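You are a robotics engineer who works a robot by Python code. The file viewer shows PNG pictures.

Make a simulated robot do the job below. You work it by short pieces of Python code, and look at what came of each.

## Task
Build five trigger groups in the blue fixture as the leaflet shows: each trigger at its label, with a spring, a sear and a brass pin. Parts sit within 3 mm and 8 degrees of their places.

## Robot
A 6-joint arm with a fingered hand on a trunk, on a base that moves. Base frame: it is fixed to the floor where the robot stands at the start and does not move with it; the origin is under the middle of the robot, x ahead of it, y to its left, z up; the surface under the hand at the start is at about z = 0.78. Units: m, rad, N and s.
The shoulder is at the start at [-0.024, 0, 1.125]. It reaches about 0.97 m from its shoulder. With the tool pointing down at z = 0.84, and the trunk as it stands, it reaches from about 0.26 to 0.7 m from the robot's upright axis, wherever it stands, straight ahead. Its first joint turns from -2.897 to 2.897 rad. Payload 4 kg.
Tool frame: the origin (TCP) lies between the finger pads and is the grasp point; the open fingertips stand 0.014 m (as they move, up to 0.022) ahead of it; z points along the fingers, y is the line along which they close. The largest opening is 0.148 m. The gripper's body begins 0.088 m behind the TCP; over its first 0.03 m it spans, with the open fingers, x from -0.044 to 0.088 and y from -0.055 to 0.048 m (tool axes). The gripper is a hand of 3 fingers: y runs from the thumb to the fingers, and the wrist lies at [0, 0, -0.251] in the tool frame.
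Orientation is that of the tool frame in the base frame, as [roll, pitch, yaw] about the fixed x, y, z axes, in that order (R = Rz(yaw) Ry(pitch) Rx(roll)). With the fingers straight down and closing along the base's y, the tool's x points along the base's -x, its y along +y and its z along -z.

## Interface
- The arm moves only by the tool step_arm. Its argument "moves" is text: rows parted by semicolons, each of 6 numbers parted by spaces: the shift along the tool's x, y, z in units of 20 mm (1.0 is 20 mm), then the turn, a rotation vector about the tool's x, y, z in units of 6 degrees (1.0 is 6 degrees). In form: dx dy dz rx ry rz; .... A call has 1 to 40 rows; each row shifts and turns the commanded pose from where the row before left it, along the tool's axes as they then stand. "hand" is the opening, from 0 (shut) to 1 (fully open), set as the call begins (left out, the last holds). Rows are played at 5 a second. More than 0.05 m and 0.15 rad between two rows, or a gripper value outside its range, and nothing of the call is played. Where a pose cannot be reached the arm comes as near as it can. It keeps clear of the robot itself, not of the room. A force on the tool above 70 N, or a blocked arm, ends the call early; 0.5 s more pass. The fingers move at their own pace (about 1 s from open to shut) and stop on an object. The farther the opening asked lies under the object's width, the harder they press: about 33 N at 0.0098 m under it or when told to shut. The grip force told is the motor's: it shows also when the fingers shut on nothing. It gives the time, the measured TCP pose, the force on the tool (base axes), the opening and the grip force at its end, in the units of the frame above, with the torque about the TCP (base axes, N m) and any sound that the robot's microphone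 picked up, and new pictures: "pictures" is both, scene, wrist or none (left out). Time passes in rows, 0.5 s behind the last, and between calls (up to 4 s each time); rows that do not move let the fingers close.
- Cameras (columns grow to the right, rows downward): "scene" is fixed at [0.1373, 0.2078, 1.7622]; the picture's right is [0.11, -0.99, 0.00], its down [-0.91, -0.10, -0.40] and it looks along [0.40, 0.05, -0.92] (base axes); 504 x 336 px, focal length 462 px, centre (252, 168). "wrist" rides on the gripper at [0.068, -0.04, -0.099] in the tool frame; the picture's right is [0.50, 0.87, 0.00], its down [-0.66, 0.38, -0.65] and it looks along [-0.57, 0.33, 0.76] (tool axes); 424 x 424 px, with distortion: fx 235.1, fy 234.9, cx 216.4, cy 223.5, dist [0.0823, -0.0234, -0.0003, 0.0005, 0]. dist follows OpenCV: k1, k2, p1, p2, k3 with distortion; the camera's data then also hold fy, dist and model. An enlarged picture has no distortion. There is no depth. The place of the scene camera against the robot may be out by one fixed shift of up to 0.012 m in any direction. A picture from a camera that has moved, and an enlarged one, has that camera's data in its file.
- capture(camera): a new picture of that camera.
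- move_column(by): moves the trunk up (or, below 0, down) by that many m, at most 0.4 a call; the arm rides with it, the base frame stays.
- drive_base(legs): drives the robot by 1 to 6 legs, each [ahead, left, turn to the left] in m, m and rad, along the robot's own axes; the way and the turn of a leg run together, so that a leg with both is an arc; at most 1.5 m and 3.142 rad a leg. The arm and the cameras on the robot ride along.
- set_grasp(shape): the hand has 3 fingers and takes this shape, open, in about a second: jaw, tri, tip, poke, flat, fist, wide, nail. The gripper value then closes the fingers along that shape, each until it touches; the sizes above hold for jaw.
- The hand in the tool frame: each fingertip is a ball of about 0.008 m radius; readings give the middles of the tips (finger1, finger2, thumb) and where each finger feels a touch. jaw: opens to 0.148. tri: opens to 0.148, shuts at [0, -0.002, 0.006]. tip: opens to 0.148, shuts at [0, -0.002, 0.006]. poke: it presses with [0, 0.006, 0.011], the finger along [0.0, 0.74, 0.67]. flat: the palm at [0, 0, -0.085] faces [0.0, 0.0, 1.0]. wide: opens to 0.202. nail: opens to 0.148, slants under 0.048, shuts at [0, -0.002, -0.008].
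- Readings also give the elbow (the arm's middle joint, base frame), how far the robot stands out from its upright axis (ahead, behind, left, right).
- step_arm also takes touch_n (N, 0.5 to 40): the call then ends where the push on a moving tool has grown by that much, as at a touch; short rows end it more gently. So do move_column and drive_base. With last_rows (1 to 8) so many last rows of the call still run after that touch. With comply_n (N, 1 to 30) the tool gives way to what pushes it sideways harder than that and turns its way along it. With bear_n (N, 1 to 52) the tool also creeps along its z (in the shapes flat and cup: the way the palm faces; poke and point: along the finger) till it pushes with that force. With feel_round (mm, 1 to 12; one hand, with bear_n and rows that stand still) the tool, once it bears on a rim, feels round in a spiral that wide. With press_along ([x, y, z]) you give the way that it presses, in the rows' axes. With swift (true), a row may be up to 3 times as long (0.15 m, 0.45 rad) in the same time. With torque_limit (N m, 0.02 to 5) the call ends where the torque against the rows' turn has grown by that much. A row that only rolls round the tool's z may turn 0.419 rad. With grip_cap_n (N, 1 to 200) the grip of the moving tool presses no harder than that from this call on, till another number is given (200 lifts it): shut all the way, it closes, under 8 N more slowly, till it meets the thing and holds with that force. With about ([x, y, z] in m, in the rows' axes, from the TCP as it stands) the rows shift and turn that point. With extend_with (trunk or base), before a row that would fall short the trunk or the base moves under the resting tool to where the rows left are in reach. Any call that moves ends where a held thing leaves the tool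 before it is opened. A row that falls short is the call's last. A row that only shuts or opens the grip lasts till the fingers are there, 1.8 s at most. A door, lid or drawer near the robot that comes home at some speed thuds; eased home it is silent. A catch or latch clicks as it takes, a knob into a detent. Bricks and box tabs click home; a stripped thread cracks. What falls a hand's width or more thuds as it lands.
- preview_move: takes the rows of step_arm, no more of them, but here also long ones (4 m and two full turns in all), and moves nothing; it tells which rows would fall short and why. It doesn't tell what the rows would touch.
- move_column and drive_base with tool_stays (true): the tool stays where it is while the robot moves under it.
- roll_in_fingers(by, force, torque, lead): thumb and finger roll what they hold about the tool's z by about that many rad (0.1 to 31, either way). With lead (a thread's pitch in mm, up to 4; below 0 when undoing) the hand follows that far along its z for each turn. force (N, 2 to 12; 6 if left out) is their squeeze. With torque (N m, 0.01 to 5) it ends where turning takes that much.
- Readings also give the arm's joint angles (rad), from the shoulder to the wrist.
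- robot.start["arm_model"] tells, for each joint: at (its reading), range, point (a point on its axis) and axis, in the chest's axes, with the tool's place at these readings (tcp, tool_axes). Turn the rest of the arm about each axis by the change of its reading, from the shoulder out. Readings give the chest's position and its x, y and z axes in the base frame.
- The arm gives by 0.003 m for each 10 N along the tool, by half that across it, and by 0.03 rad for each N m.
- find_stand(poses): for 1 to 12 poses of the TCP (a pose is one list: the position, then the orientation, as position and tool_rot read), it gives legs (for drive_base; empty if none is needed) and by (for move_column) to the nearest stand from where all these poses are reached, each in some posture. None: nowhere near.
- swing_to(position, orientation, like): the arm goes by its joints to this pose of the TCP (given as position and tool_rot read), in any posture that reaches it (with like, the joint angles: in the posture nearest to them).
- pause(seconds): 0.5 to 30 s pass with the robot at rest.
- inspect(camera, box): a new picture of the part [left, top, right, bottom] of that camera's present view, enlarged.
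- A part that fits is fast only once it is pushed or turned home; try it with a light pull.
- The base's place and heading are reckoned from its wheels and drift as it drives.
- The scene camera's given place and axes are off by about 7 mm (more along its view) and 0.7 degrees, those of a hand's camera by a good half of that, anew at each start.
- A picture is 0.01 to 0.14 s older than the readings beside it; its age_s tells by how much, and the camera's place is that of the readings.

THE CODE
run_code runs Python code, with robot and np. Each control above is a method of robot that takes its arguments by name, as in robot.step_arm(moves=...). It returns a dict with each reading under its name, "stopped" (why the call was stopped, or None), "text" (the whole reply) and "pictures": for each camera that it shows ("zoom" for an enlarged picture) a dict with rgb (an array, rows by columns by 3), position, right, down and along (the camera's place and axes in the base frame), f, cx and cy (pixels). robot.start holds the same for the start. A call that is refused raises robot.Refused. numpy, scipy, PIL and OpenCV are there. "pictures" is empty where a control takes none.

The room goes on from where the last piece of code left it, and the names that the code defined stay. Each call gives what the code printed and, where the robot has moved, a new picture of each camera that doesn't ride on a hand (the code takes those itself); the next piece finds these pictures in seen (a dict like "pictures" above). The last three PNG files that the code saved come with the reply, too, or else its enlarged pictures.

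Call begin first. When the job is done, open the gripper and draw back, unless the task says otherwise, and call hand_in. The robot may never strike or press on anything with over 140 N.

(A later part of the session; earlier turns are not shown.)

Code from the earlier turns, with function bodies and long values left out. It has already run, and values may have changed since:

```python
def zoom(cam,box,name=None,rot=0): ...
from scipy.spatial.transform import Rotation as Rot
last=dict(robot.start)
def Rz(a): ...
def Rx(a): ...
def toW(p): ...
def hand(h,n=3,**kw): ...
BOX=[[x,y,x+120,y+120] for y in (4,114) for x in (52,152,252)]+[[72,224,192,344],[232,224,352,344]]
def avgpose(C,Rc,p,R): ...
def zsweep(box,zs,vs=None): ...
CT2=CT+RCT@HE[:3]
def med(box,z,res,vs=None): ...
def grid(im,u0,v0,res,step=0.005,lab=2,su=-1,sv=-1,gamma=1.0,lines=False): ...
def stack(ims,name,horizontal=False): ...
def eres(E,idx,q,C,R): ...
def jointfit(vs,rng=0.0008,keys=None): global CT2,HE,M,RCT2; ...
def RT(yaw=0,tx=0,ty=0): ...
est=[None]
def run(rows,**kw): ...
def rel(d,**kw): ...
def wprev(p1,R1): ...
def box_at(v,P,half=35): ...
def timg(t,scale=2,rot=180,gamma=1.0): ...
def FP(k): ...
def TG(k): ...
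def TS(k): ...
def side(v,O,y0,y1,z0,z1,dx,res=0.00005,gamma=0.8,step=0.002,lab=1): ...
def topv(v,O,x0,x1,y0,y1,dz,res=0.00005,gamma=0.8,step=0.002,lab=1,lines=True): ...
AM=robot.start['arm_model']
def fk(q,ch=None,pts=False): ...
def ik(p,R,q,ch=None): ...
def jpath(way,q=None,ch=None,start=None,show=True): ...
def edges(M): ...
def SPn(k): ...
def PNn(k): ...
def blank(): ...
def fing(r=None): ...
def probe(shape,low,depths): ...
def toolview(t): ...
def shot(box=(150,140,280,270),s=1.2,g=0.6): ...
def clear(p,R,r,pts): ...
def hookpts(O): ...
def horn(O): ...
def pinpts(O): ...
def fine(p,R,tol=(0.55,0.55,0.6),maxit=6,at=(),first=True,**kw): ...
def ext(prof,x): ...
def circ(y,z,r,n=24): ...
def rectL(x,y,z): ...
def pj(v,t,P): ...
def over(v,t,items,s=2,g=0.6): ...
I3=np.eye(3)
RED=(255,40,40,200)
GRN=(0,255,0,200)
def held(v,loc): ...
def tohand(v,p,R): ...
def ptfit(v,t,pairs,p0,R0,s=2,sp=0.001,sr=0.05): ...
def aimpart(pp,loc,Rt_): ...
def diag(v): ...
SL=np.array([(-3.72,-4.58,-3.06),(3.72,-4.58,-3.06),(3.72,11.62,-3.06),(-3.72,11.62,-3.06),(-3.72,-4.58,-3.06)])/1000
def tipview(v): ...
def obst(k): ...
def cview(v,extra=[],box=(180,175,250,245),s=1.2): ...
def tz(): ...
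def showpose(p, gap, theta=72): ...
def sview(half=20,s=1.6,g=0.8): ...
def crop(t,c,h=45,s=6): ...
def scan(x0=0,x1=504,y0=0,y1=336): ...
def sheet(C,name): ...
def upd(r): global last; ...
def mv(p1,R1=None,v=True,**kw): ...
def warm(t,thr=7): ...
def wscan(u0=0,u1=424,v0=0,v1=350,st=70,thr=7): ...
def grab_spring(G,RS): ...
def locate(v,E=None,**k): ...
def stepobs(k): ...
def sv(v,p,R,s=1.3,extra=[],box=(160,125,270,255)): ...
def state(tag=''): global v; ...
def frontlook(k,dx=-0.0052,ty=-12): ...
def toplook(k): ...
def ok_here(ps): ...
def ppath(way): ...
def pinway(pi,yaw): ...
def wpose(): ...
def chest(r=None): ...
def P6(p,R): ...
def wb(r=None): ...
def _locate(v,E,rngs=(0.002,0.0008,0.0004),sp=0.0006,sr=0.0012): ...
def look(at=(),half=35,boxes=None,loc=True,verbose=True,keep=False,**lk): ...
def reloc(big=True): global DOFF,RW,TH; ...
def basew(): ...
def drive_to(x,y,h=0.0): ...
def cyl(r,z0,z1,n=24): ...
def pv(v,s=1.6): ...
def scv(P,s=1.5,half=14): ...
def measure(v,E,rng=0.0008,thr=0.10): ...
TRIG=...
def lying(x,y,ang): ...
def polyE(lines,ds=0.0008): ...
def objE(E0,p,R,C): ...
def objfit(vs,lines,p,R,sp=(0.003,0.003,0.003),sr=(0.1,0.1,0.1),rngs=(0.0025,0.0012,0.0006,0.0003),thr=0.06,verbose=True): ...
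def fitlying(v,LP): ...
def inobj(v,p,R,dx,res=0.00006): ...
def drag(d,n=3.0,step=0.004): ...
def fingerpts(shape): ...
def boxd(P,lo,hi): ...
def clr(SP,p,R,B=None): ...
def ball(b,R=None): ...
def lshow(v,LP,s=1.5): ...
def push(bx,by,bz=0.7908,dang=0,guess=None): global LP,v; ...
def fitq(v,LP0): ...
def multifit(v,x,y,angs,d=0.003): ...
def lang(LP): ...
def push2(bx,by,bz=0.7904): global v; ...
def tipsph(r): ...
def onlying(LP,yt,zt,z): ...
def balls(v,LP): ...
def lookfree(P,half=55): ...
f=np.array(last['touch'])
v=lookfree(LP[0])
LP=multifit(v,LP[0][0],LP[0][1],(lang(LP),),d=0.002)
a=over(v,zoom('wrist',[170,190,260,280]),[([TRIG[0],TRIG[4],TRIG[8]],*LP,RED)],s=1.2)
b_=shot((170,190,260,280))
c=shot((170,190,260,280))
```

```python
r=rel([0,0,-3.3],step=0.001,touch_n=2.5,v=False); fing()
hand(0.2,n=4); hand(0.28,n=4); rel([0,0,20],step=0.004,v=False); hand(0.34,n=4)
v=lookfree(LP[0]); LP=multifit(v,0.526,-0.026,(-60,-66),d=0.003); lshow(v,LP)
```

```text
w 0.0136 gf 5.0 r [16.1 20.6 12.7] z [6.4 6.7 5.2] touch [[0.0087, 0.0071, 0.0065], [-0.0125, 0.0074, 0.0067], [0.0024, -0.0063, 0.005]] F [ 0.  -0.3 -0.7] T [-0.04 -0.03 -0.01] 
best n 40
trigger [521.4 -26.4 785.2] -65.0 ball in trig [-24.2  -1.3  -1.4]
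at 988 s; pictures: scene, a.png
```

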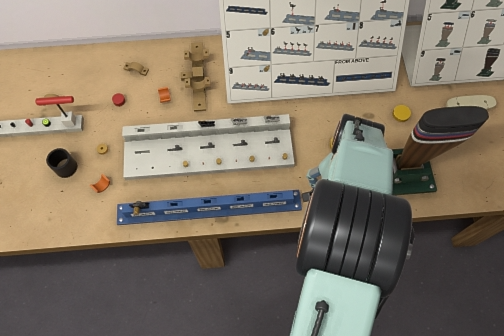

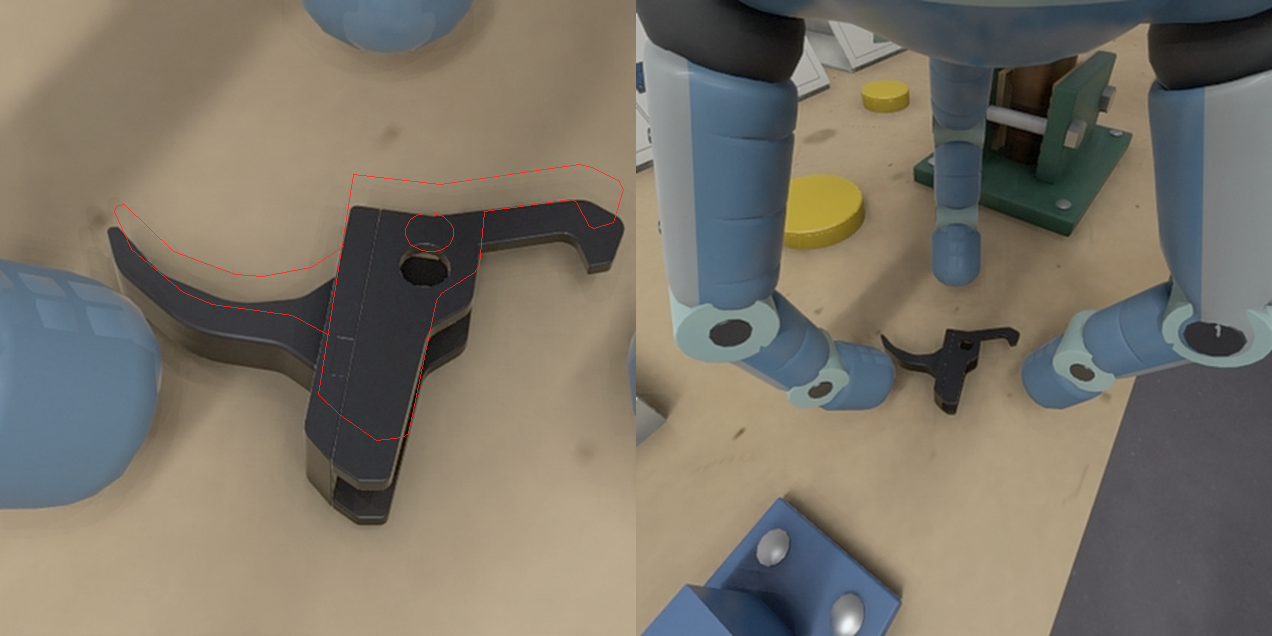

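```python
LP=multifit(v,0.520,-0.022,(-62,),d=0.002); lshow(v,LP)
print([j['range'] for j in AM['joints']] if 'joints' in AM else AM)
print(last['joints'] if 'joints' in last else last.keys())
```

```text
best n 164
trigger [520.  -22.3 785.2] -67.1 ball in trig [-24.2   2.9  -1. ]
{'at': [-0.24801, 0.17837, 0.0, 1.83539, -0.03875, 0.99938, -1.30394], 'range': [[-2.86234, 2.86234], [-1.46608, 2.05949], [0.0, 0.0], [0.03491, 2.56563], [-2.86234, 2.86234], [-2.00713, 2.00713], [-3.00197, 3.00197]], 'point': [[0.03, 0.0, -0.1675], [0.03, 0.0, 0.0], [0.0493, 0.0049, 0.1105], [0.1307, 0.0255, 0.3617], [0.2433, 0.054, 0.3487], [0.4491, 0.1062, 0.2479], [0.4584, 0.1062, 0.1785]], 'axis': [[0.0, 0.0, -1.0], [-0.2455, 0.9694, 0.0], [0.0, 0.0, 0.0], [-0.2455, 0.9694, 0.0], [0.8758, 0.2218, -0.4286], [-0.2614, 0.9646, -0.0349], [0.1323, 0.0, -0.9912]], 'slides': [False, False, False, False, False, False, False], 'tcp': [0.4823, 0.1061, -0.0005], 'tool_axes': [[-0.9912, 0.0, -0.1323], [0.0, 1.0, 0.0], [0.1323, 0.0, -0.9912]]}
dict_keys(['stopped', 'text', 'clock', 'position', 'tool_rot', 'force', 'mean force', 'torque', 'width', 'gripper_force', 'shape', 'fingertips', 'joint angles', 'elbow', 'trunk travel left (down, up)', 'robot x, y, heading', 'stands out', 'chest position', 'chest axes', 'pictures'])
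at 988 s; pictures: a.png
```

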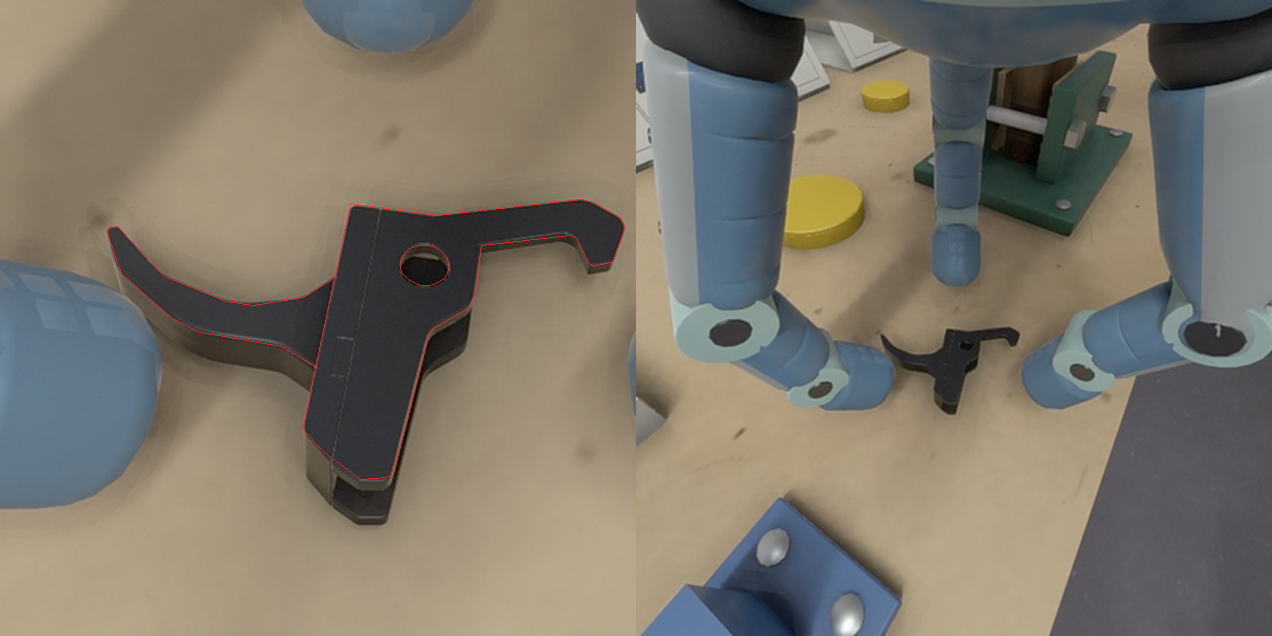

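```python
print(np.round(last['joint angles'],2),basew(),chest()[0])
c0,A0=chest()
def tryway(way,dy=0,dx=0,show=True):
    ch=(c0+[dx,dy,0],A0); q,e=ik(*wpose(),last['joint angles'],ch)
    return jpath(way,q=q,ch=ch,show=show)
F2=FP(2)
for by in (0.183,0.05,0.0):
    print('base y',by)
    way=[([0.52,-0.022,0.80],RT(-67)),([0.54,-0.022,0.80],RT(10)),([0.54,-0.022,0.80],RT(90)),([0.56,0.0,0.90],RT(90)),(F2+[0.02,0,0.07],RT(90)),(F2+[0.0,0,0.07],RT(90,0,-90)),(F2+[-0.01,0,0.02],RT(90,0,-90))]
    tryway(way,by-0.183)
blank()
```

```text
[ 0.35  0.84  0.    1.5   0.07  0.69 -0.46] [ 0.0035  0.1832 -0.0134] [-0.0493  0.1834  1.1301]
base y 0.183
[ 0.35  0.87  1.49  0.07  0.67 -0.82] margin 1.07 min|q5| 0.67 err 0.0000
[ 0.33  0.9   1.4   0.07  0.72 -2.14] margin 0.86 min|q5| 0.67 err 0.0000
[ 0.33  0.9   1.4   0.07  0.72 -3.54] margin -0.54 min|q5| 0.72 err 0.0000
[ 0.3   0.75  1.36  0.05  0.9  -3.48] margin -0.52 min|q5| 0.75 err 0.0000
[-0.13  0.65  1.59 -0.03  0.77 -3.  ] margin -0.44 min|q5| 0.77 err 0.0000
[-0.22  1.05  2.27 -2.93  1.88  0.04] margin -0.08 min|q5| 0.10 err 0.0000
[-0.22  1.2   2.19 -2.92  1.94  0.05] margin -0.06 min|q5| 1.91 err 0.0000
base y 0.05
[ 0.12  0.8   1.63  0.03  0.58 -0.56] margin 0.93 min|q5| 0.58 err 0.0000
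[ 0.11  0.84  1.54  0.03  0.63 -1.89] margin 0.94 min|q5| 0.58 err 0.0000
[ 0.11  0.84  1.54  0.03  0.63 -3.29] margin -0.29 min|q5| 0.63 err 0.0000
[ 0.07  0.69  1.49  0.01  0.84 -3.24] margin -0.28 min|q5| 0.67 err 0.0000
[-0.36  0.72  1.45 -0.06  0.85 -2.75] margin -0.19 min|q5| 0.81 err 0.0000
[-0.58  1.05  2.12 -2.57  1.73  0.01] margin 0.28 min|q5| 0.26 err 0.0001
[-0.58  1.19  2.04 -2.56  1.78  0.05] margin 0.23 min|q5| 1.76 err 0.0000
base y 0.0
[ 0.03  0.79  1.65  0.01  0.57 -0.45] margin 0.91 min|q5| 0.57 err 0.0000
[ 0.02  0.83  1.56  0.01  0.62 -1.79] margin 0.92 min|q5| 0.57 err 0.0000
[ 0.02  0.83  1.56  0.01  0.62 -3.19] margin -0.18 min|q5| 0.62 err 0.0000
[-0.01  0.68  1.5  -0.    0.83 -3.14] margin -0.17 min|q5| 0.66 err 0.0000
[-0.44  0.77  1.35 -0.07  0.9  -2.67] margin -0.10 min|q5| 0.82 err 0.0000
[-0.69  1.06  2.03 -2.47  1.67 -0.03] margin 0.34 min|q5| 0.33 err 0.0001
[-0.69  1.19  1.96 -2.46  1.71  0.  ] margin 0.30 min|q5| 1.69 err 0.0000
at 988 s; pictures: z.png
```

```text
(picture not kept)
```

```python
rel([0,0,110],v=False); mv([0.56,0.33,0.93],RT(-90),v=False)
v=look(boxes=BOX)
drive_to(0.0035,0.0)
v=reloc(); v=reloc(False); blank()
print(np.round(last['joint angles'],2),chest()[0])
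```

```text
look: TCP [562.9  328.46 930.57] corr [-0.2  0.5  0.1  0.7 -0.4  1.1] edges (709, 0.97)
None [ 0.0018  0.0016 -0.0104]
look: TCP [561.99 151.37 930.63] corr [ 1.6  4.8  0.   0.1 -0.3  1.8] edges (420, 0.99)
TH 0.196619439452395 DOFF [2.236  4.9573 0.4017] base [ 0.0038  0.0053 -0.0086]
look: TCP [562.   151.44 930.64] corr [-0.  -0.  -0.1  0.  -0.3  0. ] edges (421, 0.99)
TH 0.1965935463170025 DOFF [2.2389 4.921  0.3516] base [ 0.0038  0.0052 -0.0086]
[-0.26  0.69  0.    1.39 -0.04  0.94  0.27] [-0.049   0.0009  1.1299]
at 996 s; pictures: scene, z.png
```

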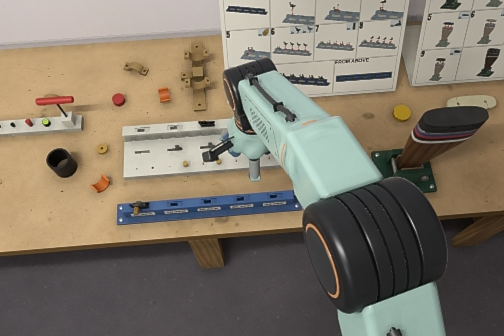

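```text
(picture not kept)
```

```python
def endgrip(LP,cy=-1,cz=14.3,al=5,z=0.7958):
    global v
    R=RT(lang(LP)-al); G=onlying(LP,cy,cz,z)
    mv(G+[0,0,0.016],R,step=0.005,v=False)
    for i in range(4):
        v=lookfree(LP[0]); LP=multifit(v,LP[0][0],LP[0][1],(lang(LP),),d=0.002) if i==0 else fitlying(v,LP)
        G=onlying(LP,cy,cz,z); e=G+[0,0,0.016]-v['pt']; print(np.round(e*1000,1),balls(v,LP).tolist())
        if np.abs(e[:2]).max()<0.0007: break
        rel([e[0]*900,e[1]*900,0],v=False)
    r=rel([0,0,(z-v['pt'][2])*1000],step=0.002,touch_n=2.5,v=False); fing()
    v=lookfree(LP[0]); LP=fitlying(v,LP); print(v['pt'],balls(v,LP).tolist(),'centre',np.round(LP[1].T@(v['pt']-LP[0])*1000,1)); fing()
    return LP
mv([0.52,-0.015,0.90],RT(-72),v=False); mv([0.51,-0.025,0.83],RT(-72),v=False); hand(0.33,n=4)
LP=endgrip(LP); lshow(v,LP)
```

```text
best n 163
[ 0.8 -1.1 -0.6] [[-21.3, -28.8, -3.6], [-21.5, 27.4, 1.1], [-21.1, -5.4, 47.4]]
fit shift [-1.08 -0.17 -0.  ] turn [ 0.   0.  -0.1] n 201 / 246 inl 0.85
[-0.5  0.9 -0. ] [[-20.7, -26.5, -4.0], [-20.9, 29.7, 0.6], [-20.4, -3.1, 46.9]]
fit shift [ 0.67 -0.08  0.  ] turn [-0.  -0.   0.1] n 197 / 246 inl 0.88
[ 0.8  0.1 -0.5] [[-21.2, -27.7, -3.2], [-21.3, 28.5, 1.5], [-20.9, -4.3, 47.8]]
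fit shift [-0.82  0.62 -0.  ] turn [ 0.   0.  -0.1] n 202 / 246 inl 0.85
[-0.5  0.3 -0. ] [[-20.7, -27.1, -4.2], [-20.9, 29.1, 0.3], [-20.5, -3.6, 46.7]]
  w 0.048 gf 0.0 r [32.2 32.6 32.9] z [6.  5.8 6. ] touch None F [-0.3  0.2  1.2] T [ 0.04 -0.01 -0.01] 
fit shift [ 0.36 -0.4   0.  ] turn [ 0.  -0.   0.2] n 205 / 246 inl 0.79
[ 0.5072 -0.0272  0.7968] [[-5.7, -27.8, -4.2], [-5.9, 28.4, 0.6], [-5.5, -4.5, 46.8]] centre [-11.6  -1.3  14.1]
  w 0.048 gf 0.1 r [32.2 32.6 32.9] z [6.  5.8 6. ] touch None F [-0.   0.   0.2] T [0.02 0.02 0.  ] 
trigger [520.7 -22.8 785.2] -66.8 ball in trig [-6.1 -0.9  9.6]
at 1007 s; pictures: scene, a.png
```

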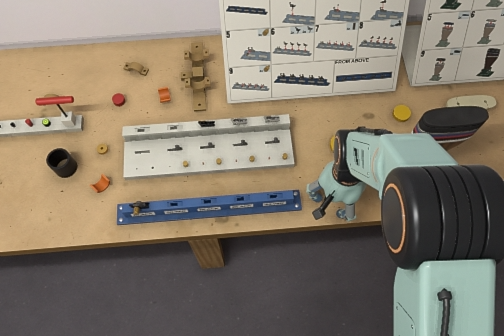

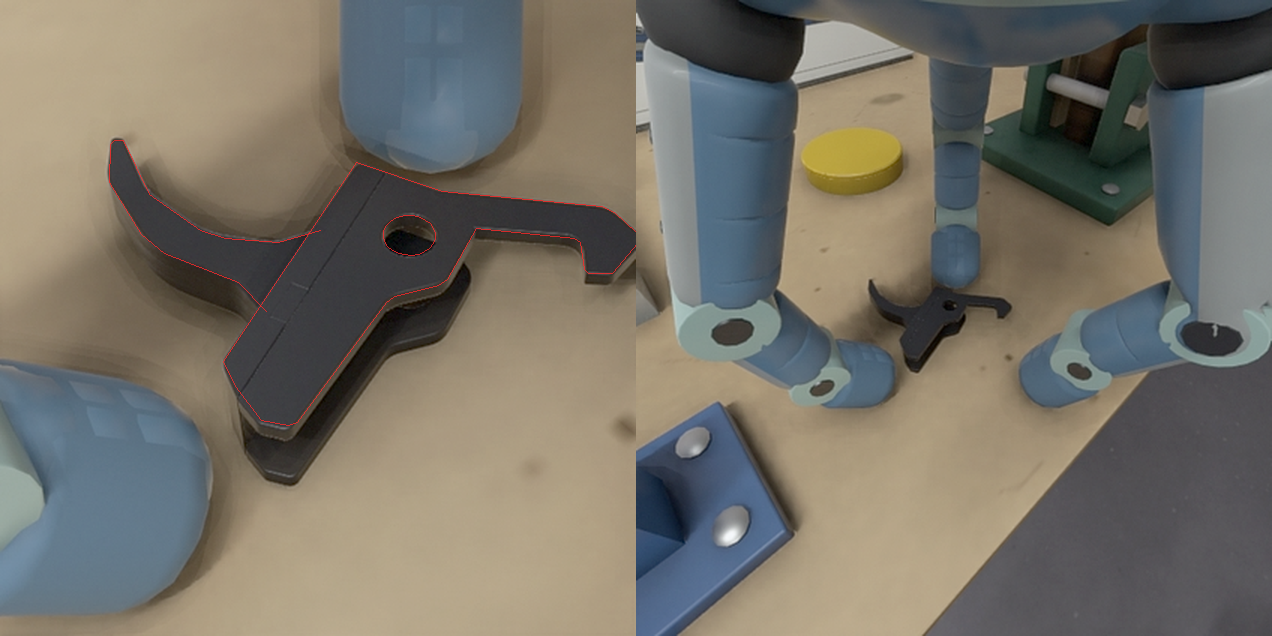

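```python
rel([0,0,-0.8],step=0.001,v=False); v=lookfree(LP[0]); LP=fitlying(v,LP); print(v['pt'],'centre',np.round(LP[1].T@(v['pt']-LP[0])*1000,1)); fing()
hand(0.0,n=10,grip_cap_n=4); fing()
v=lookfree(LP[0]); z_=LP[1][:,2]
LP=multifit(v,*(LP[0]+0.003*z_)[:2],(lang(LP)+3,lang(LP)+9),d=0.002); print(balls(v,LP)); lshow(v,LP)
```

```text
fit shift [0.8 0.  0. ] turn [ 0. -0. -0.] n 199 / 246 inl 0.8
[ 0.508  -0.0272  0.7961] centre [-10.9  -1.2  14.1]
  w 0.0483 gf 0.1 r [32.2 32.6 32.9] z [6.  5.8 6. ] touch [None, [-0.0286, 0.0142, 0.0147], None] F [ 0.2 -0.5  1.1] T [-0.03 -0.03  0.01] 
  w 0.0168 gf 3.5 r [23.8 23.8  5.4] z [6.1 5.5 4.6] touch [[0.016, 0.0098, 0.0058], [-0.016, 0.01, 0.0064], [0.001, 0.0015, 0.0045]] F [ 0.1 -0.1  0.6] T [ 0.04 -0.03 -0.02] 
best n 113
[[ -4.5 -20.3  -6.4]
 [ -5.1  20.7   4. ]
 [ -6.   -3.9  14.7]]
trigger [517.4 -24.4 785.2] -58.2 ball in trig [-5.1 -1.4  5.1]
at 1012 s; pictures: scene, a.png
```

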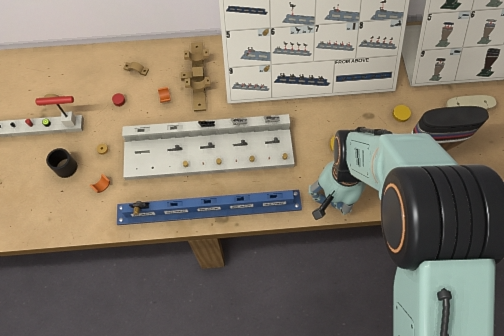

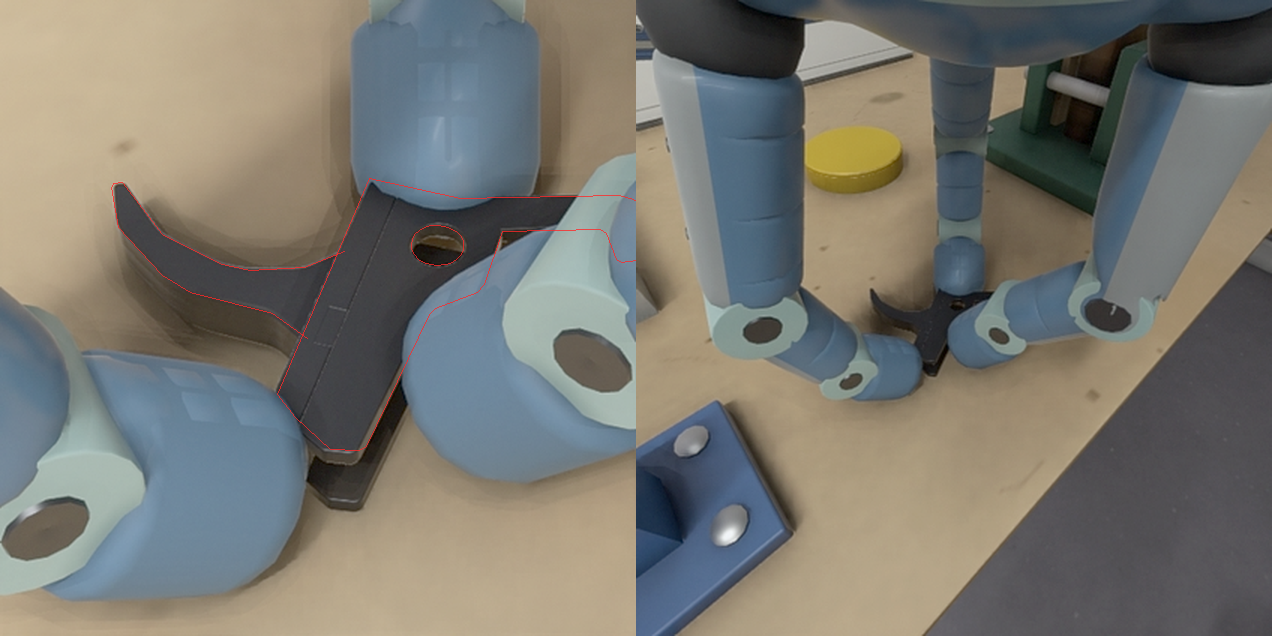

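```python
LOC=tohand(v,*LP); bx=(165,185,265,285)
a=shot(bx)
rel([0,0,4],step=0.001,v=False); fing(); b_=shot(bx)
p=wpose()[0]
mv([0.535,-0.025,p[2]],RT(-30),step=0.004,astep=0.05,v=False); fing()
upd(robot.pause(seconds=12)); fing(); c=shot(bx)
stack([a,b_,c],'a.png',True)
```

```text
w 0.0168 gf 3.6 r [23.8 23.8  5.4] z [6.1 5.5 4.6] touch [[0.0165, 0.0093, 0.0068], [-0.0157, 0.0098, 0.0062], [0.0009, 0.0021, 0.0052]] F [ 0.3 -0.3 -1.3] T [-0.01  0.    0.02] 
  w 0.0167 gf 4.1 r [23.8 23.8  5.4] z [6.1 5.5 4.6] touch [[0.0151, 0.0104, 0.0067], [-0.016, 0.0111, 0.0057], [0.001, 0.0014, 0.0051]] F [0.  0.1 0. ] T [ 0.01 -0.    0.  ] 
  w 0.0175 gf 3.6 r [22.5 23.8  5.4] z [4.4 5.5 4.6] touch [[0.0143, 0.0082, 0.0055], [-0.0152, 0.0099, 0.0062], [0.0005, 0.0022, 0.0047]] F [ 0.  -0.  -0.2] T [-0.01  0.    0.01]
at 1029 s; pictures: scene, a.png
```

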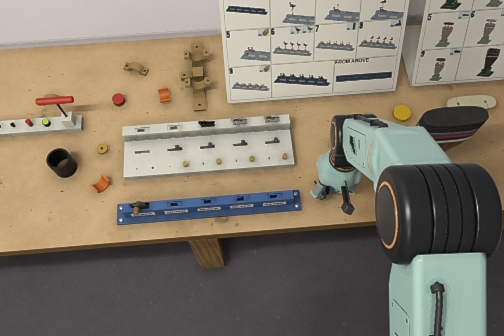

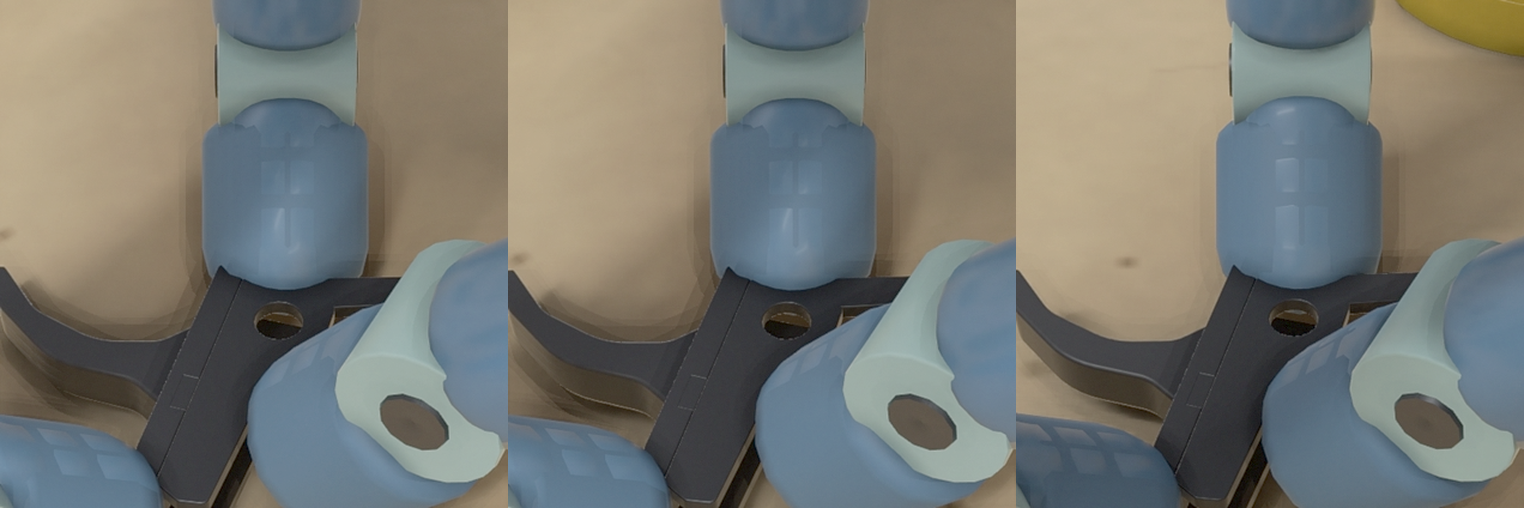

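```python
TM=[TRIG[0],TRIG[4],TRIG[8],TRIG[7]]
def infit(loc=False,sp=0.001,sr=0.05):
    global v,LOC
    v=look(loc=loc,verbose=loc); t=zoom('wrist',[160,180,270,290]); v['tiles'].append(t)
    P=objfit(v,[TRIG[0],TRIG[4],TRIG[8]],*held(v,LOC),sp=(sp,)*3,sr=(sr,)*3,rngs=(0.0012,0.0006,0.0003))
    LOC=tohand(v,*P); print('LOC',np.round(LOC[0]*1000,2),'x_t in tool',np.round(LOC[1][:,0],3),'balls',balls(v,P).tolist())
    return over(v,t,[(TM,*P,RED)],s=1.4)
a=infit()
p=wpose()[0]
mv([0.54,-0.02,p[2]],RT(55),step=0.004,astep=0.06,v=False); fing()
b_=infit()
stack([a,b_],'a.png',True); print(np.round(last['joint angles'],2))
```

```text
fit shift [-0.65 -0.13  1.14] turn [-1.   1.3  0.4] n 175 / 246 inl 0.79
LOC [0.32 9.33 9.49] x_t in tool [ 0.01  -0.031  0.999] balls [[-4.9, -19.4, -5.1], [-4.2, 21.2, 3.9], [-4.4, -3.5, 14.5]]
  w 0.0175 gf 4.3 r [23.8 23.8  5.4] z [5.1 5.5 4.6] touch [[0.0148, 0.0087, 0.0054], [-0.0162, 0.0096, 0.0067], [0.001, 0.0016, 0.0045]] F [-0.7 -0.4  0.2] T [-0.    0.03  0.01] 
fit shift [0.05 0.11 0.2 ] turn [-0.6  0.1 -0.4] n 165 / 246 inl 0.76
LOC [0.2  9.36 9.29] x_t in tool [ 0.019 -0.035  0.999] balls [[-3.9, -19.7, -6.8], [-4.3, 21.0, 3.8], [-4.2, -3.6, 14.5]]
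[ 0.03  0.83  0.    1.57  0.    0.62 -2.57]
at 1035 s; pictures: scene, a.png
```

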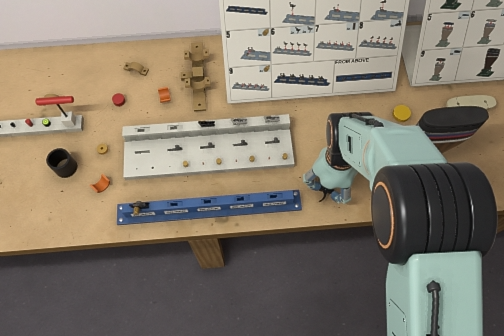

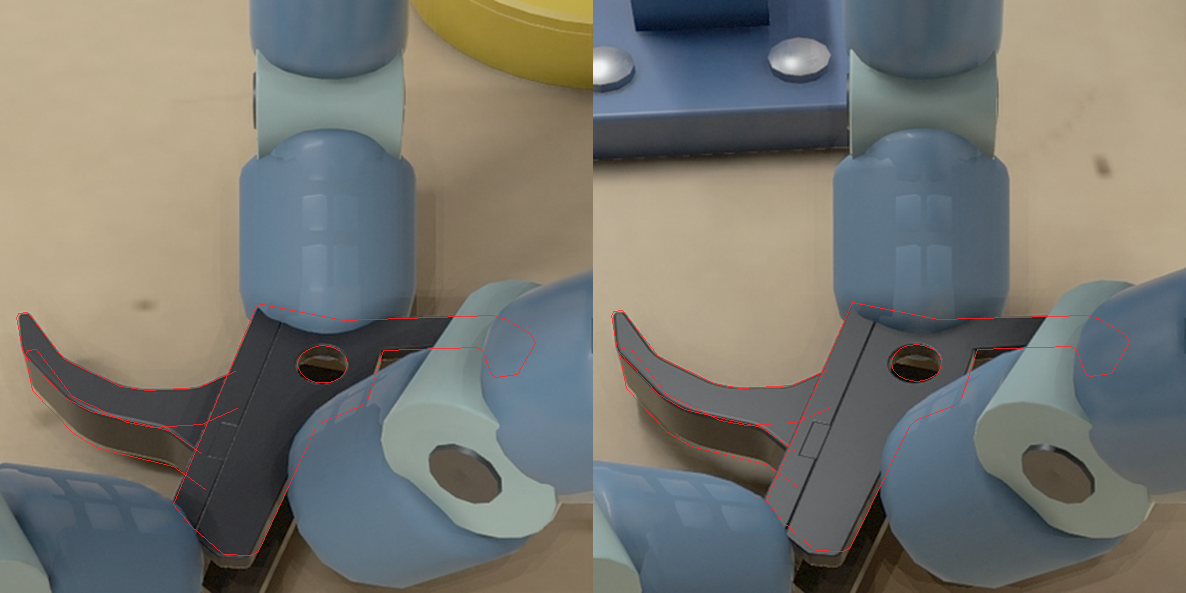

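```python
def handfor(p,R): Rt=R@LOC[1].T; return p-Rt@LOC[0],Rt
RPi=Rx(np.radians(-8))
print('y_t',RPi[:,1])
ph,Rh=handfor(F2+[0,0.0007,0.05],RPi)
way=[([0.545,-0.02,0.87],RT(55)),([0.555,0.24,0.875],RT(85)),(ph+[0.045,0,0.02],Rh),(ph,Rh),(ph+[0,0,-0.03],Rh)]
jpath(way); print(ppath(way)); print(ph,Rh,ph+Rh@CT2)
```

```text
y_t [-0.      0.9903 -0.1392]
[ 0.03  0.7   1.56  0.01  0.74 -2.57] margin 0.43 min|q5| 0.66 err 0.0000
[-0.4   0.83  1.29 -0.07  0.9  -2.62] margin 0.38 min|q5| 0.74 err 0.0000
[-0.62  1.01  1.99 -2.56  1.55  0.02] margin 0.30 min|q5| 0.31 err 0.0001
[-0.68  1.06  2.06 -2.49  1.66  0.09] margin 0.33 min|q5| 1.61 err 0.0000
[-0.67  1.14  2.01 -2.5   1.68  0.1 ] margin 0.33 min|q5| 1.68 err 0.0000
every row is in reach
[0.5069 0.2487 0.8838] [[ 0.0193 -0.0353  0.9992]
 [-0.9944  0.1028  0.0229]
 [-0.1036 -0.9941 -0.0331]] [0.4093 0.1731 0.9154]
at 1035 s; pictures: scene
```

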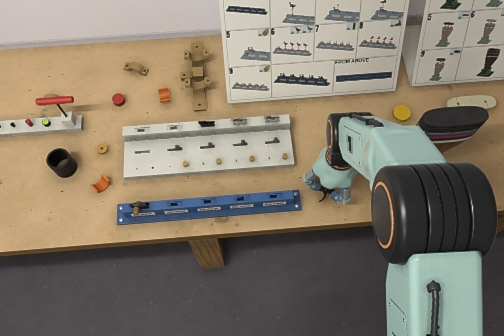

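```python
mv(*way[0],step=0.008,v=False); mv(*way[1],step=0.015,astep=0.06,v=False); fing()
mv(*way[2],step=0.01,astep=0.05,v=False); fing()
mv(*way[3],step=0.008,v=False)
est[0]=None
a=infit(loc=True); fing()
stack([a,timg(zoom('wrist',[0,0,424,424]),1.4,gamma=0.7)],'a.png',True)
P=held(v,LOC); print(np.round((P[0]-F2)*1000,2),np.round(np.degrees(Rot.from_matrix(P[1]).as_rotvec()),1))
```

```text
w 0.0164 gf 4.0 r [23.3 23.6  5.4] z [5.  6.2 4.6] touch [[0.0147, 0.0086, 0.0063], [-0.0165, 0.0098, 0.0054], [0.001, 0.0023, 0.0051]] F [ 0.2 -0.  -1.2] T [ 0.   -0.04 -0.02] 
  w 0.0164 gf 3.8 r [23.8 23.6  5.4] z [6.1 6.2 4.6] touch [[0.0143, 0.009, 0.0054], [-0.0163, 0.0098, 0.0062], [0.0007, 0.0019, 0.0052]] F [ 0.6 -0.2 -0.7] T [0.02 0.02 0.02] 
look: TCP [507.73 247.32 882.9 ] corr [-0.3 -1.2  0.4 -0.7  1.6  0.2] edges (517, 0.92)
fit shift [ 0.2  -0.75  0.36] turn [ 0.7 -0.2  1.8] n 180 / 246 inl 0.76
LOC [0.91 8.92 9.46] x_t in tool [-0.012 -0.036  0.999] balls [[-3.2, -19.1, -5.5], [-2.7, 22.8, 4.3], [-4.3, -2.5, 14.3]]
  w 0.0165 gf 4.2 r [23.1 24.3  5.4] z [6.5 6.5 4.6] touch [[0.0161, 0.0083, 0.0056], [-0.0166, 0.0109, 0.0061], [0.0009, 0.0004, 0.0051]] F [-0.1 -0.1 -0.4] T [-0.04  0.01  0.  ] 
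[ 1.05 -1.38 49.55] [-7.4 -0.7  1.8]
at 1051 s; pictures: scene, a.png
```

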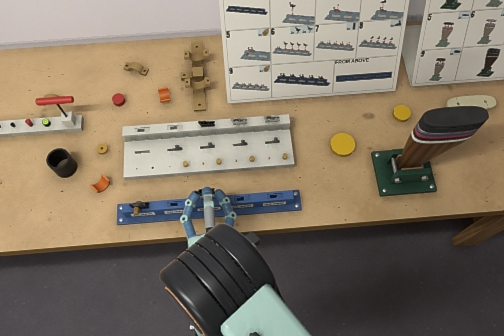

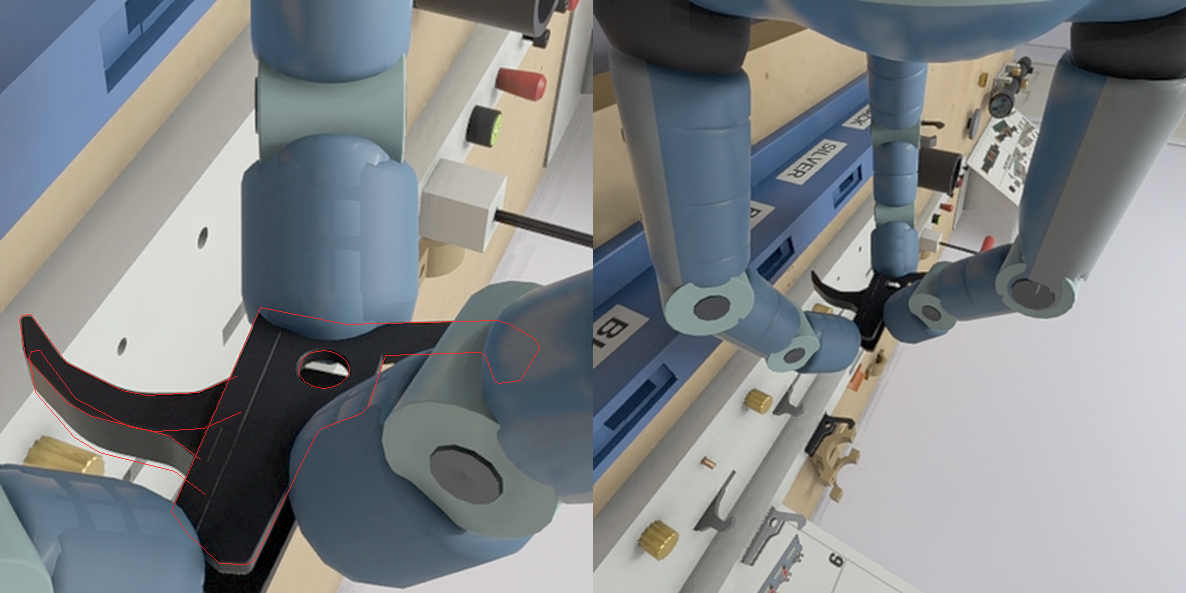

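```python
TIP=np.array([0,0.0093,-0.0299])
def tipv(k,dz=-0.00306):
    P=held(v,LOC); tp=P[0]+P[1]@TIP
    t=zoom('wrist',box_at(v,tp,28))
    print('origin',np.round((P[0]-FP(k))*1000,2),'tip',np.round((tp-FP(k))*1000,2),'rot',np.round(np.degrees(Rot.from_matrix(P[1]).as_rotvec()),1),'F',np.round(toW(last['mean force']),1))
    return over(v,t,[([TRIG[8],TRIG[7]],*P,RED),(SL,FP(k),I3,GRN)],s=1.4,g=0.5)
print([np.round(x*1000,1).tolist() for x in SL])
def aimtip(k,z,y0=0.0007,dx=0,**kw):
    P=held(v,LOC); tp=P[0]+P[1]@TIP
    d=np.array([FP(k)[0]+dx-tp[0],FP(k)[1]+y0-P[0][1],FP(k)[2]+z-tp[2]])
    return mv(v['pt']+d,v=False,**kw)
aimtip(2,0.002,step=0.004)
a=infit(loc=True); b_=tipv(2)
stack([a,b_],'a.png',True)
```

```text
[[-3.7, -4.6, -3.1], [3.7, -4.6, -3.1], [3.7, 11.6, -3.1], [-3.7, 11.6, -3.1], [-3.7, -4.6, -3.1]]
look: TCP [505.18 250.81 866.63] corr [ 0.7  0.5  0.  -0.2  1.4  0.3] edges (494, 0.91)
fit shift [-0.03 -0.03  0.05] turn [-0.1  0.1  0.4] n 181 / 246 inl 0.77
LOC [0.93 8.87 9.43] x_t in tool [-0.018 -0.033  0.999] balls [[-4.5, -18.6, -5.9], [-3.4, 21.2, 4.3], [-4.3, -2.4, 14.2]]
origin [-1.52  2.08 33.33] tip [-1.5   7.42  2.48] rot [-7.5 -0.6  2.2] F [-0.2  0.  -0.3]
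Traceback (most recent call last):
  File "code154", line 13, in <module>
    a=infit(loc=True); b_=tipv(2)
                          ~~~~^^^
  File "code154", line 6, in tipv
    return over(v,t,[([TRIG[8],TRIG[7]],*P,RED),(SL,FP(k),I3,GRN)],s=1.4,g=0.5)
  File "code49", line 13, in over
    u=(424-pj(v,t,L@R.T+p))*s; dr.line([tuple(x) for x in u],fill=col,width=1)
                                        ~~~~~^^^
TypeError: 'numpy.float64' object is not iterable
at 1053 s; pictures: scene, 2845_zoom.png, 2846_zoom.png, 2847_zoom.png
```

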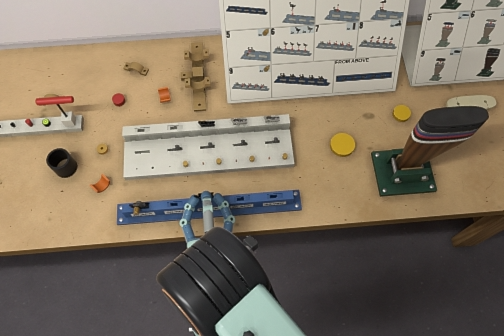

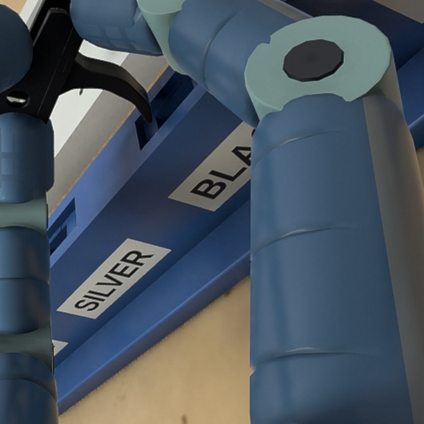

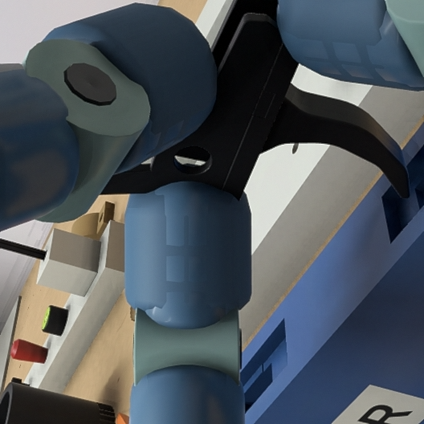

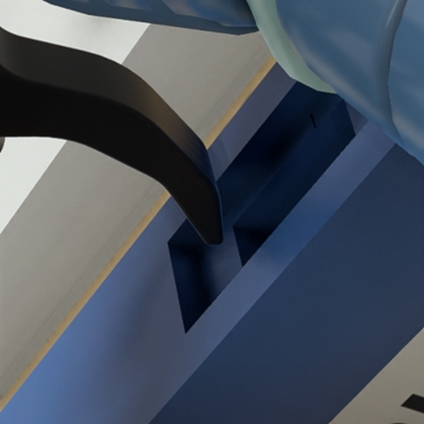

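```python
def tipv(k,dz=-0.00306):
    P=held(v,LOC); tp=P[0]+P[1]@TIP
    t=zoom('wrist',box_at(v,tp,28))
    print('origin',np.round((P[0]-FP(k))*1000,2),'tip',np.round((tp-FP(k))*1000,2),'rot',np.round(np.degrees(Rot.from_matrix(P[1]).as_rotvec()),1),'F',np.round(toW(last['mean force']),1))
    return over(v,t,[([TRIG[8],TRIG[7]],*P,RED),([SL],FP(k),I3,GRN)],s=1.4,g=0.5)
rel([1.3,-1.2,0],R1=Rz(np.radians(-1.6))@wpose()[1],v=False)
a=infit(loc=True); b_=tipv(2)
aimtip(2,-0.0015,step=0.001,touch_n=2)
a=infit(loc=True); b_=tipv(2)
stack([a,b_],'a.png',True)
```

```text
look: TCP [506.09 249.49 865.61] corr [ 0.4 -0.4  0.   1.3  0.8 -0.9] edges (492, 0.9)
fit shift [-0.06 -0.03  0.02] turn [ 0.   0.1 -0.1] n 182 / 246 inl 0.71
LOC [0.96 8.85 9.37] x_t in tool [-0.017 -0.032  0.999] balls [[-4.4, -18.6, -6.0], [-3.3, 21.2, 4.3], [-4.3, -2.4, 14.2]]
origin [-0.68  0.49 32.33] tip [-0.54  5.84  1.48] rot [-7.4 -0.4  0.7] F [-0.1  0.5 -0.1]
look: TCP [507.19 250.26 862.19] corr [ 0.6 -0.4 -0.1  1.5  0.3 -0.1] edges (484, 0.93)
fit shift [ 0.16  0.07 -0.16] turn [-0.2  2.8  0.6] n 171 / 246 inl 0.77
LOC [0.9  9.01 9.53] x_t in tool [-0.022  0.017  1.   ] balls [[-4.6, -18.6, -6.1], [-4.0, 21.4, 4.1], [-4.4, -1.7, 14.2]]
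origin [ 0.58  1.34 28.74] tip [-0.83  6.55 -2.1 ] rot [-7.7  2.3  1.4] F [ 0.1 -0.1 -0.3]
at 1055 s; pictures: scene, a.png
```

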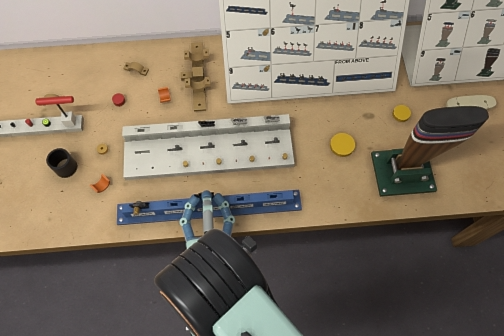

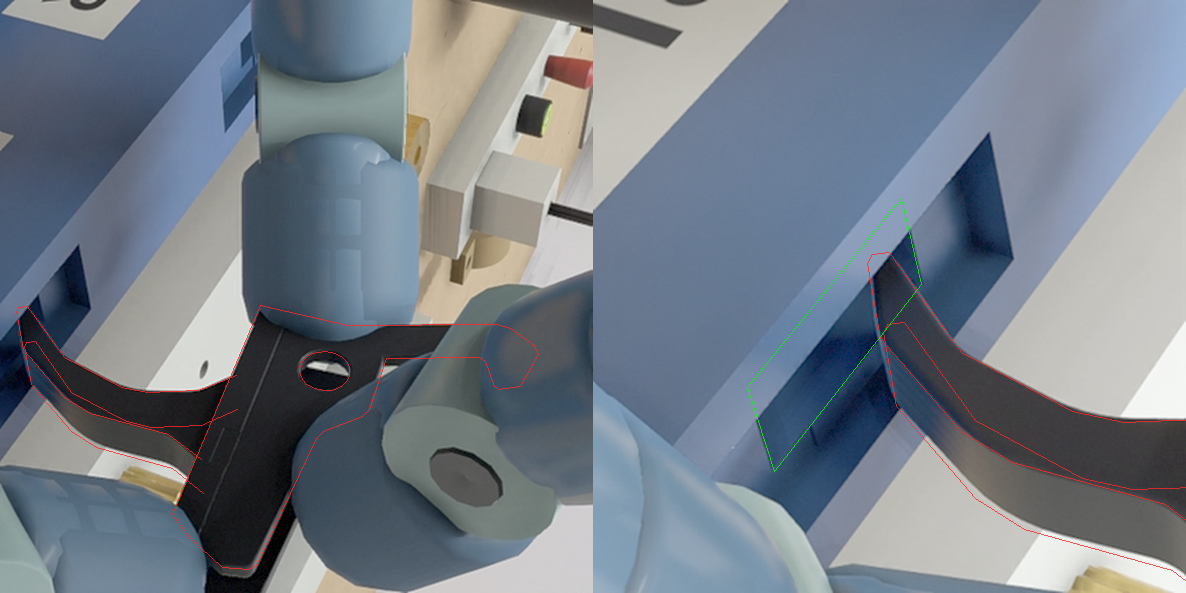

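```python
P=held(v,LOC); P=(P[0]-np.array([0.16,0.07,-0.16])/1000,Rot.from_rotvec(-np.radians([-0.2,2.8,0.6])).as_matrix()@P[1]); LOC=tohand(v,*P); print(LOC[0]*1000,LOC[1][:,0])
def chk(k):
    global v
    v=look(verbose=False); t=zoom('wrist',[160,180,270,290]); v['tiles'].append(t)
    return [over(v,t,[(TM,*held(v,LOC),RED)],s=1.4),tipv(k)]
o=chk(2)
r=rel([-0.3,-0.3,-2.8],step=0.0007,touch_n=2.0,v=False); fing()
stack(chk(2),'a.png',True)
```

```text
[0.9552 8.8531 9.3663] [-0.0166 -0.0324  0.9993]
origin [ 0.48  1.26 28.95] tip [ 0.63  6.6  -1.91] rot [-7.5 -0.4  0.6] F [0.1 0.2 0. ]
t 1057.5 pW [507.6 249.4 861.9] F [-0.5 -0.7  0.6] gf 4.2 stopped in row 5: the force on the tool changed by as much a
  w 0.0157 gf 4.2 r [23.6 23.2  6.1] z [5.1 5.7 5.5] touch [[0.0153, 0.0076, 0.0054], [-0.0157, 0.0092, 0.0065], [0.0019, 0.0006, 0.0048]] F [-0.5 -0.7  0.6] T [-0.01 -0.01  0.02] stopped in row 5: the force on the tool changed by as much as was asked; the commanded pose now lies on the row's line, as far along as the tool got
origin [ 0.57  0.46 28.13] tip [ 0.72  5.8  -2.72] rot [-7.5 -0.5  0.6] F [0.1 0.2 0.6]
at 1058 s; pictures: scene, a.png
```

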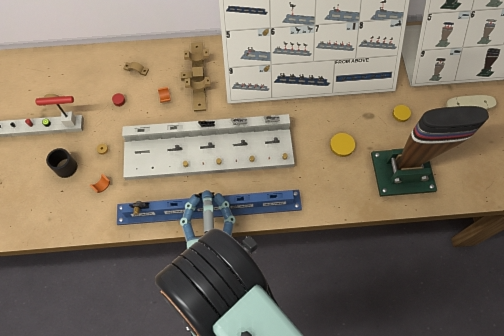

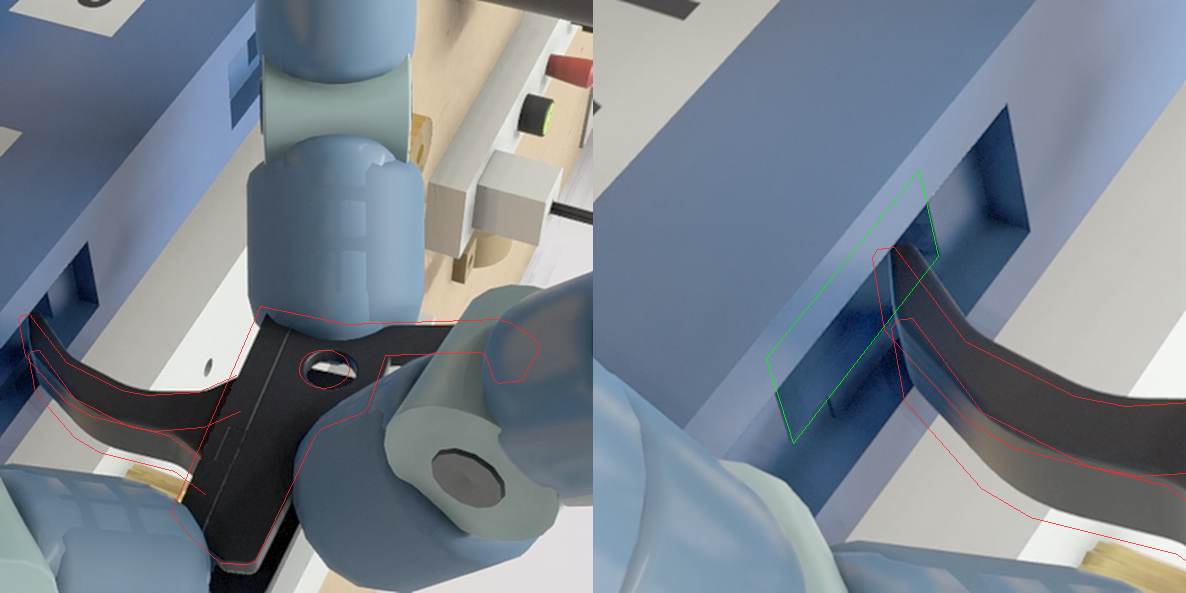

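```python
rel([0,0,4.5],step=0.0015,v=False)
a=infit(loc=True); a=infit(loc=True); b_=tipv(2); fing()
stack([a,b_],'a.png',True)
```

```text
look: TCP [507.37 249.3  865.9 ] corr [ 0.5 -0.6 -0.4  1.1  1.   0.5] edges (492, 0.89)
fit shift [-0.21  0.3  -0.01] turn [ 1.1 -2.  -0.2] n 174 / 246 inl 0.76
LOC [0.66 8.9  9.16] x_t in tool [-0.016 -0.069  0.998] balls [[-3.7, -19.2, -5.9], [-3.7, 21.2, 3.7], [-4.4, -2.2, 13.7]]
look: TCP [507.34 249.33 865.86] corr [ 0.5 -0.6 -0.5  1.   1.1  0.5] edges (492, 0.88)
fit shift [ 0.24  0.19 -0.28] turn [0.1 0.3 0. ] n 172 / 246 inl 0.76
LOC [0.49 9.19 9.4 ] x_t in tool [-0.016 -0.062  0.998] balls [[-3.9, -19.4, -5.7], [-2.3, 21.7, 4.3], [-4.7, -2.4, 13.9]]
origin [ 0.6   0.83 32.28] tip [1.67 6.81 1.57] rot [-6.3 -2.1  0.4] F [ 0.   0.4 -0.2]
  w 0.0167 gf 4.7 r [23.4 23.7  4.6] z [5.9 6.8 3.8] touch [[0.0148, 0.0092, 0.0063], [-0.0165, 0.009, 0.0055], [0.0007, 0.0021, 0.0052]] F [ 0.   0.4 -0.2] T [ 0.01 -0.   -0.03]
at 1060 s; pictures: scene, a.png
```

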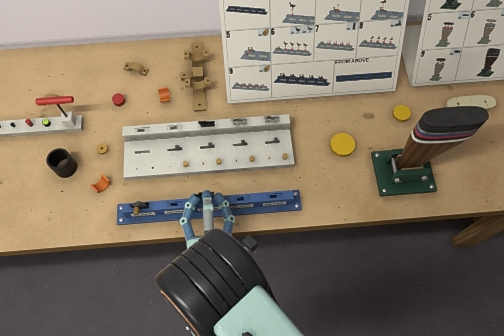

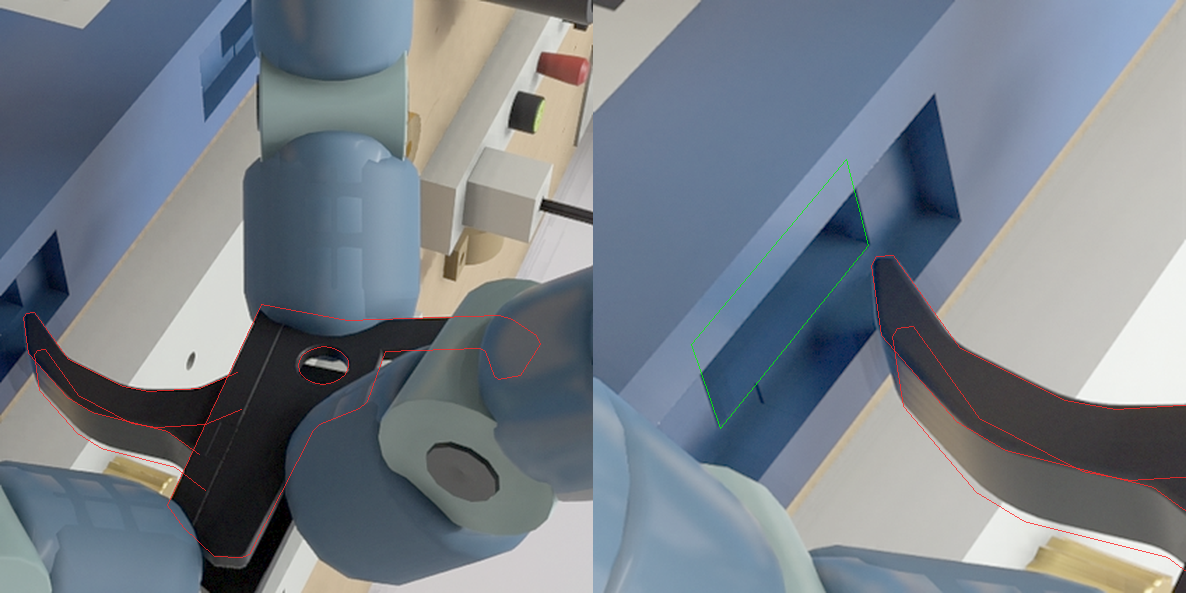

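```python
def turn_about(Pw,rv_deg,d=(0,0,0),**kw):
    p,R=wpose(); Q=Rot.from_rotvec(np.radians(rv_deg)).as_matrix()
    return mv(Pw+Q@(p-Pw)+np.array(d)/1000,Q@R,v=False,**kw)
P=held(v,LOC); turn_about(P[0]+P[1]@TIP,[0,2.0,0],(-2.2,-0.2,0))
a=infit(loc=True); b_=tipv(2)
P=held(v,LOC); tp=P[0]+P[1]@TIP-F2
if abs(tp[0]+0.0005)>0.0005:
    aimtip(2,0.0012,dx=-0.0005); a=infit(loc=True); b_=tipv(2)
stack([a,b_],'a.png',True)
```

```text
look: TCP [506.34 249.41 866.38] corr [ 1.1 -0.7  0.  -0.1  0.5 -0.3] edges (502, 0.9)
fit shift [-0.   -0.13  0.11] turn [-2.  -0.1  0.5] n 173 / 246 inl 0.73
LOC [0.61 9.07 9.39] x_t in tool [-0.025 -0.062  0.998] balls [[-4.0, -19.7, -5.6], [-4.3, 21.3, 3.5], [-4.7, -2.7, 13.7]]
origin [-0.74  0.81 32.6 ] tip [-0.75  5.81  1.69] rot [-8.1 -0.2  1. ] F [-0.3 -0.2 -0.2]
at 1061 s; pictures: scene, a.png
```

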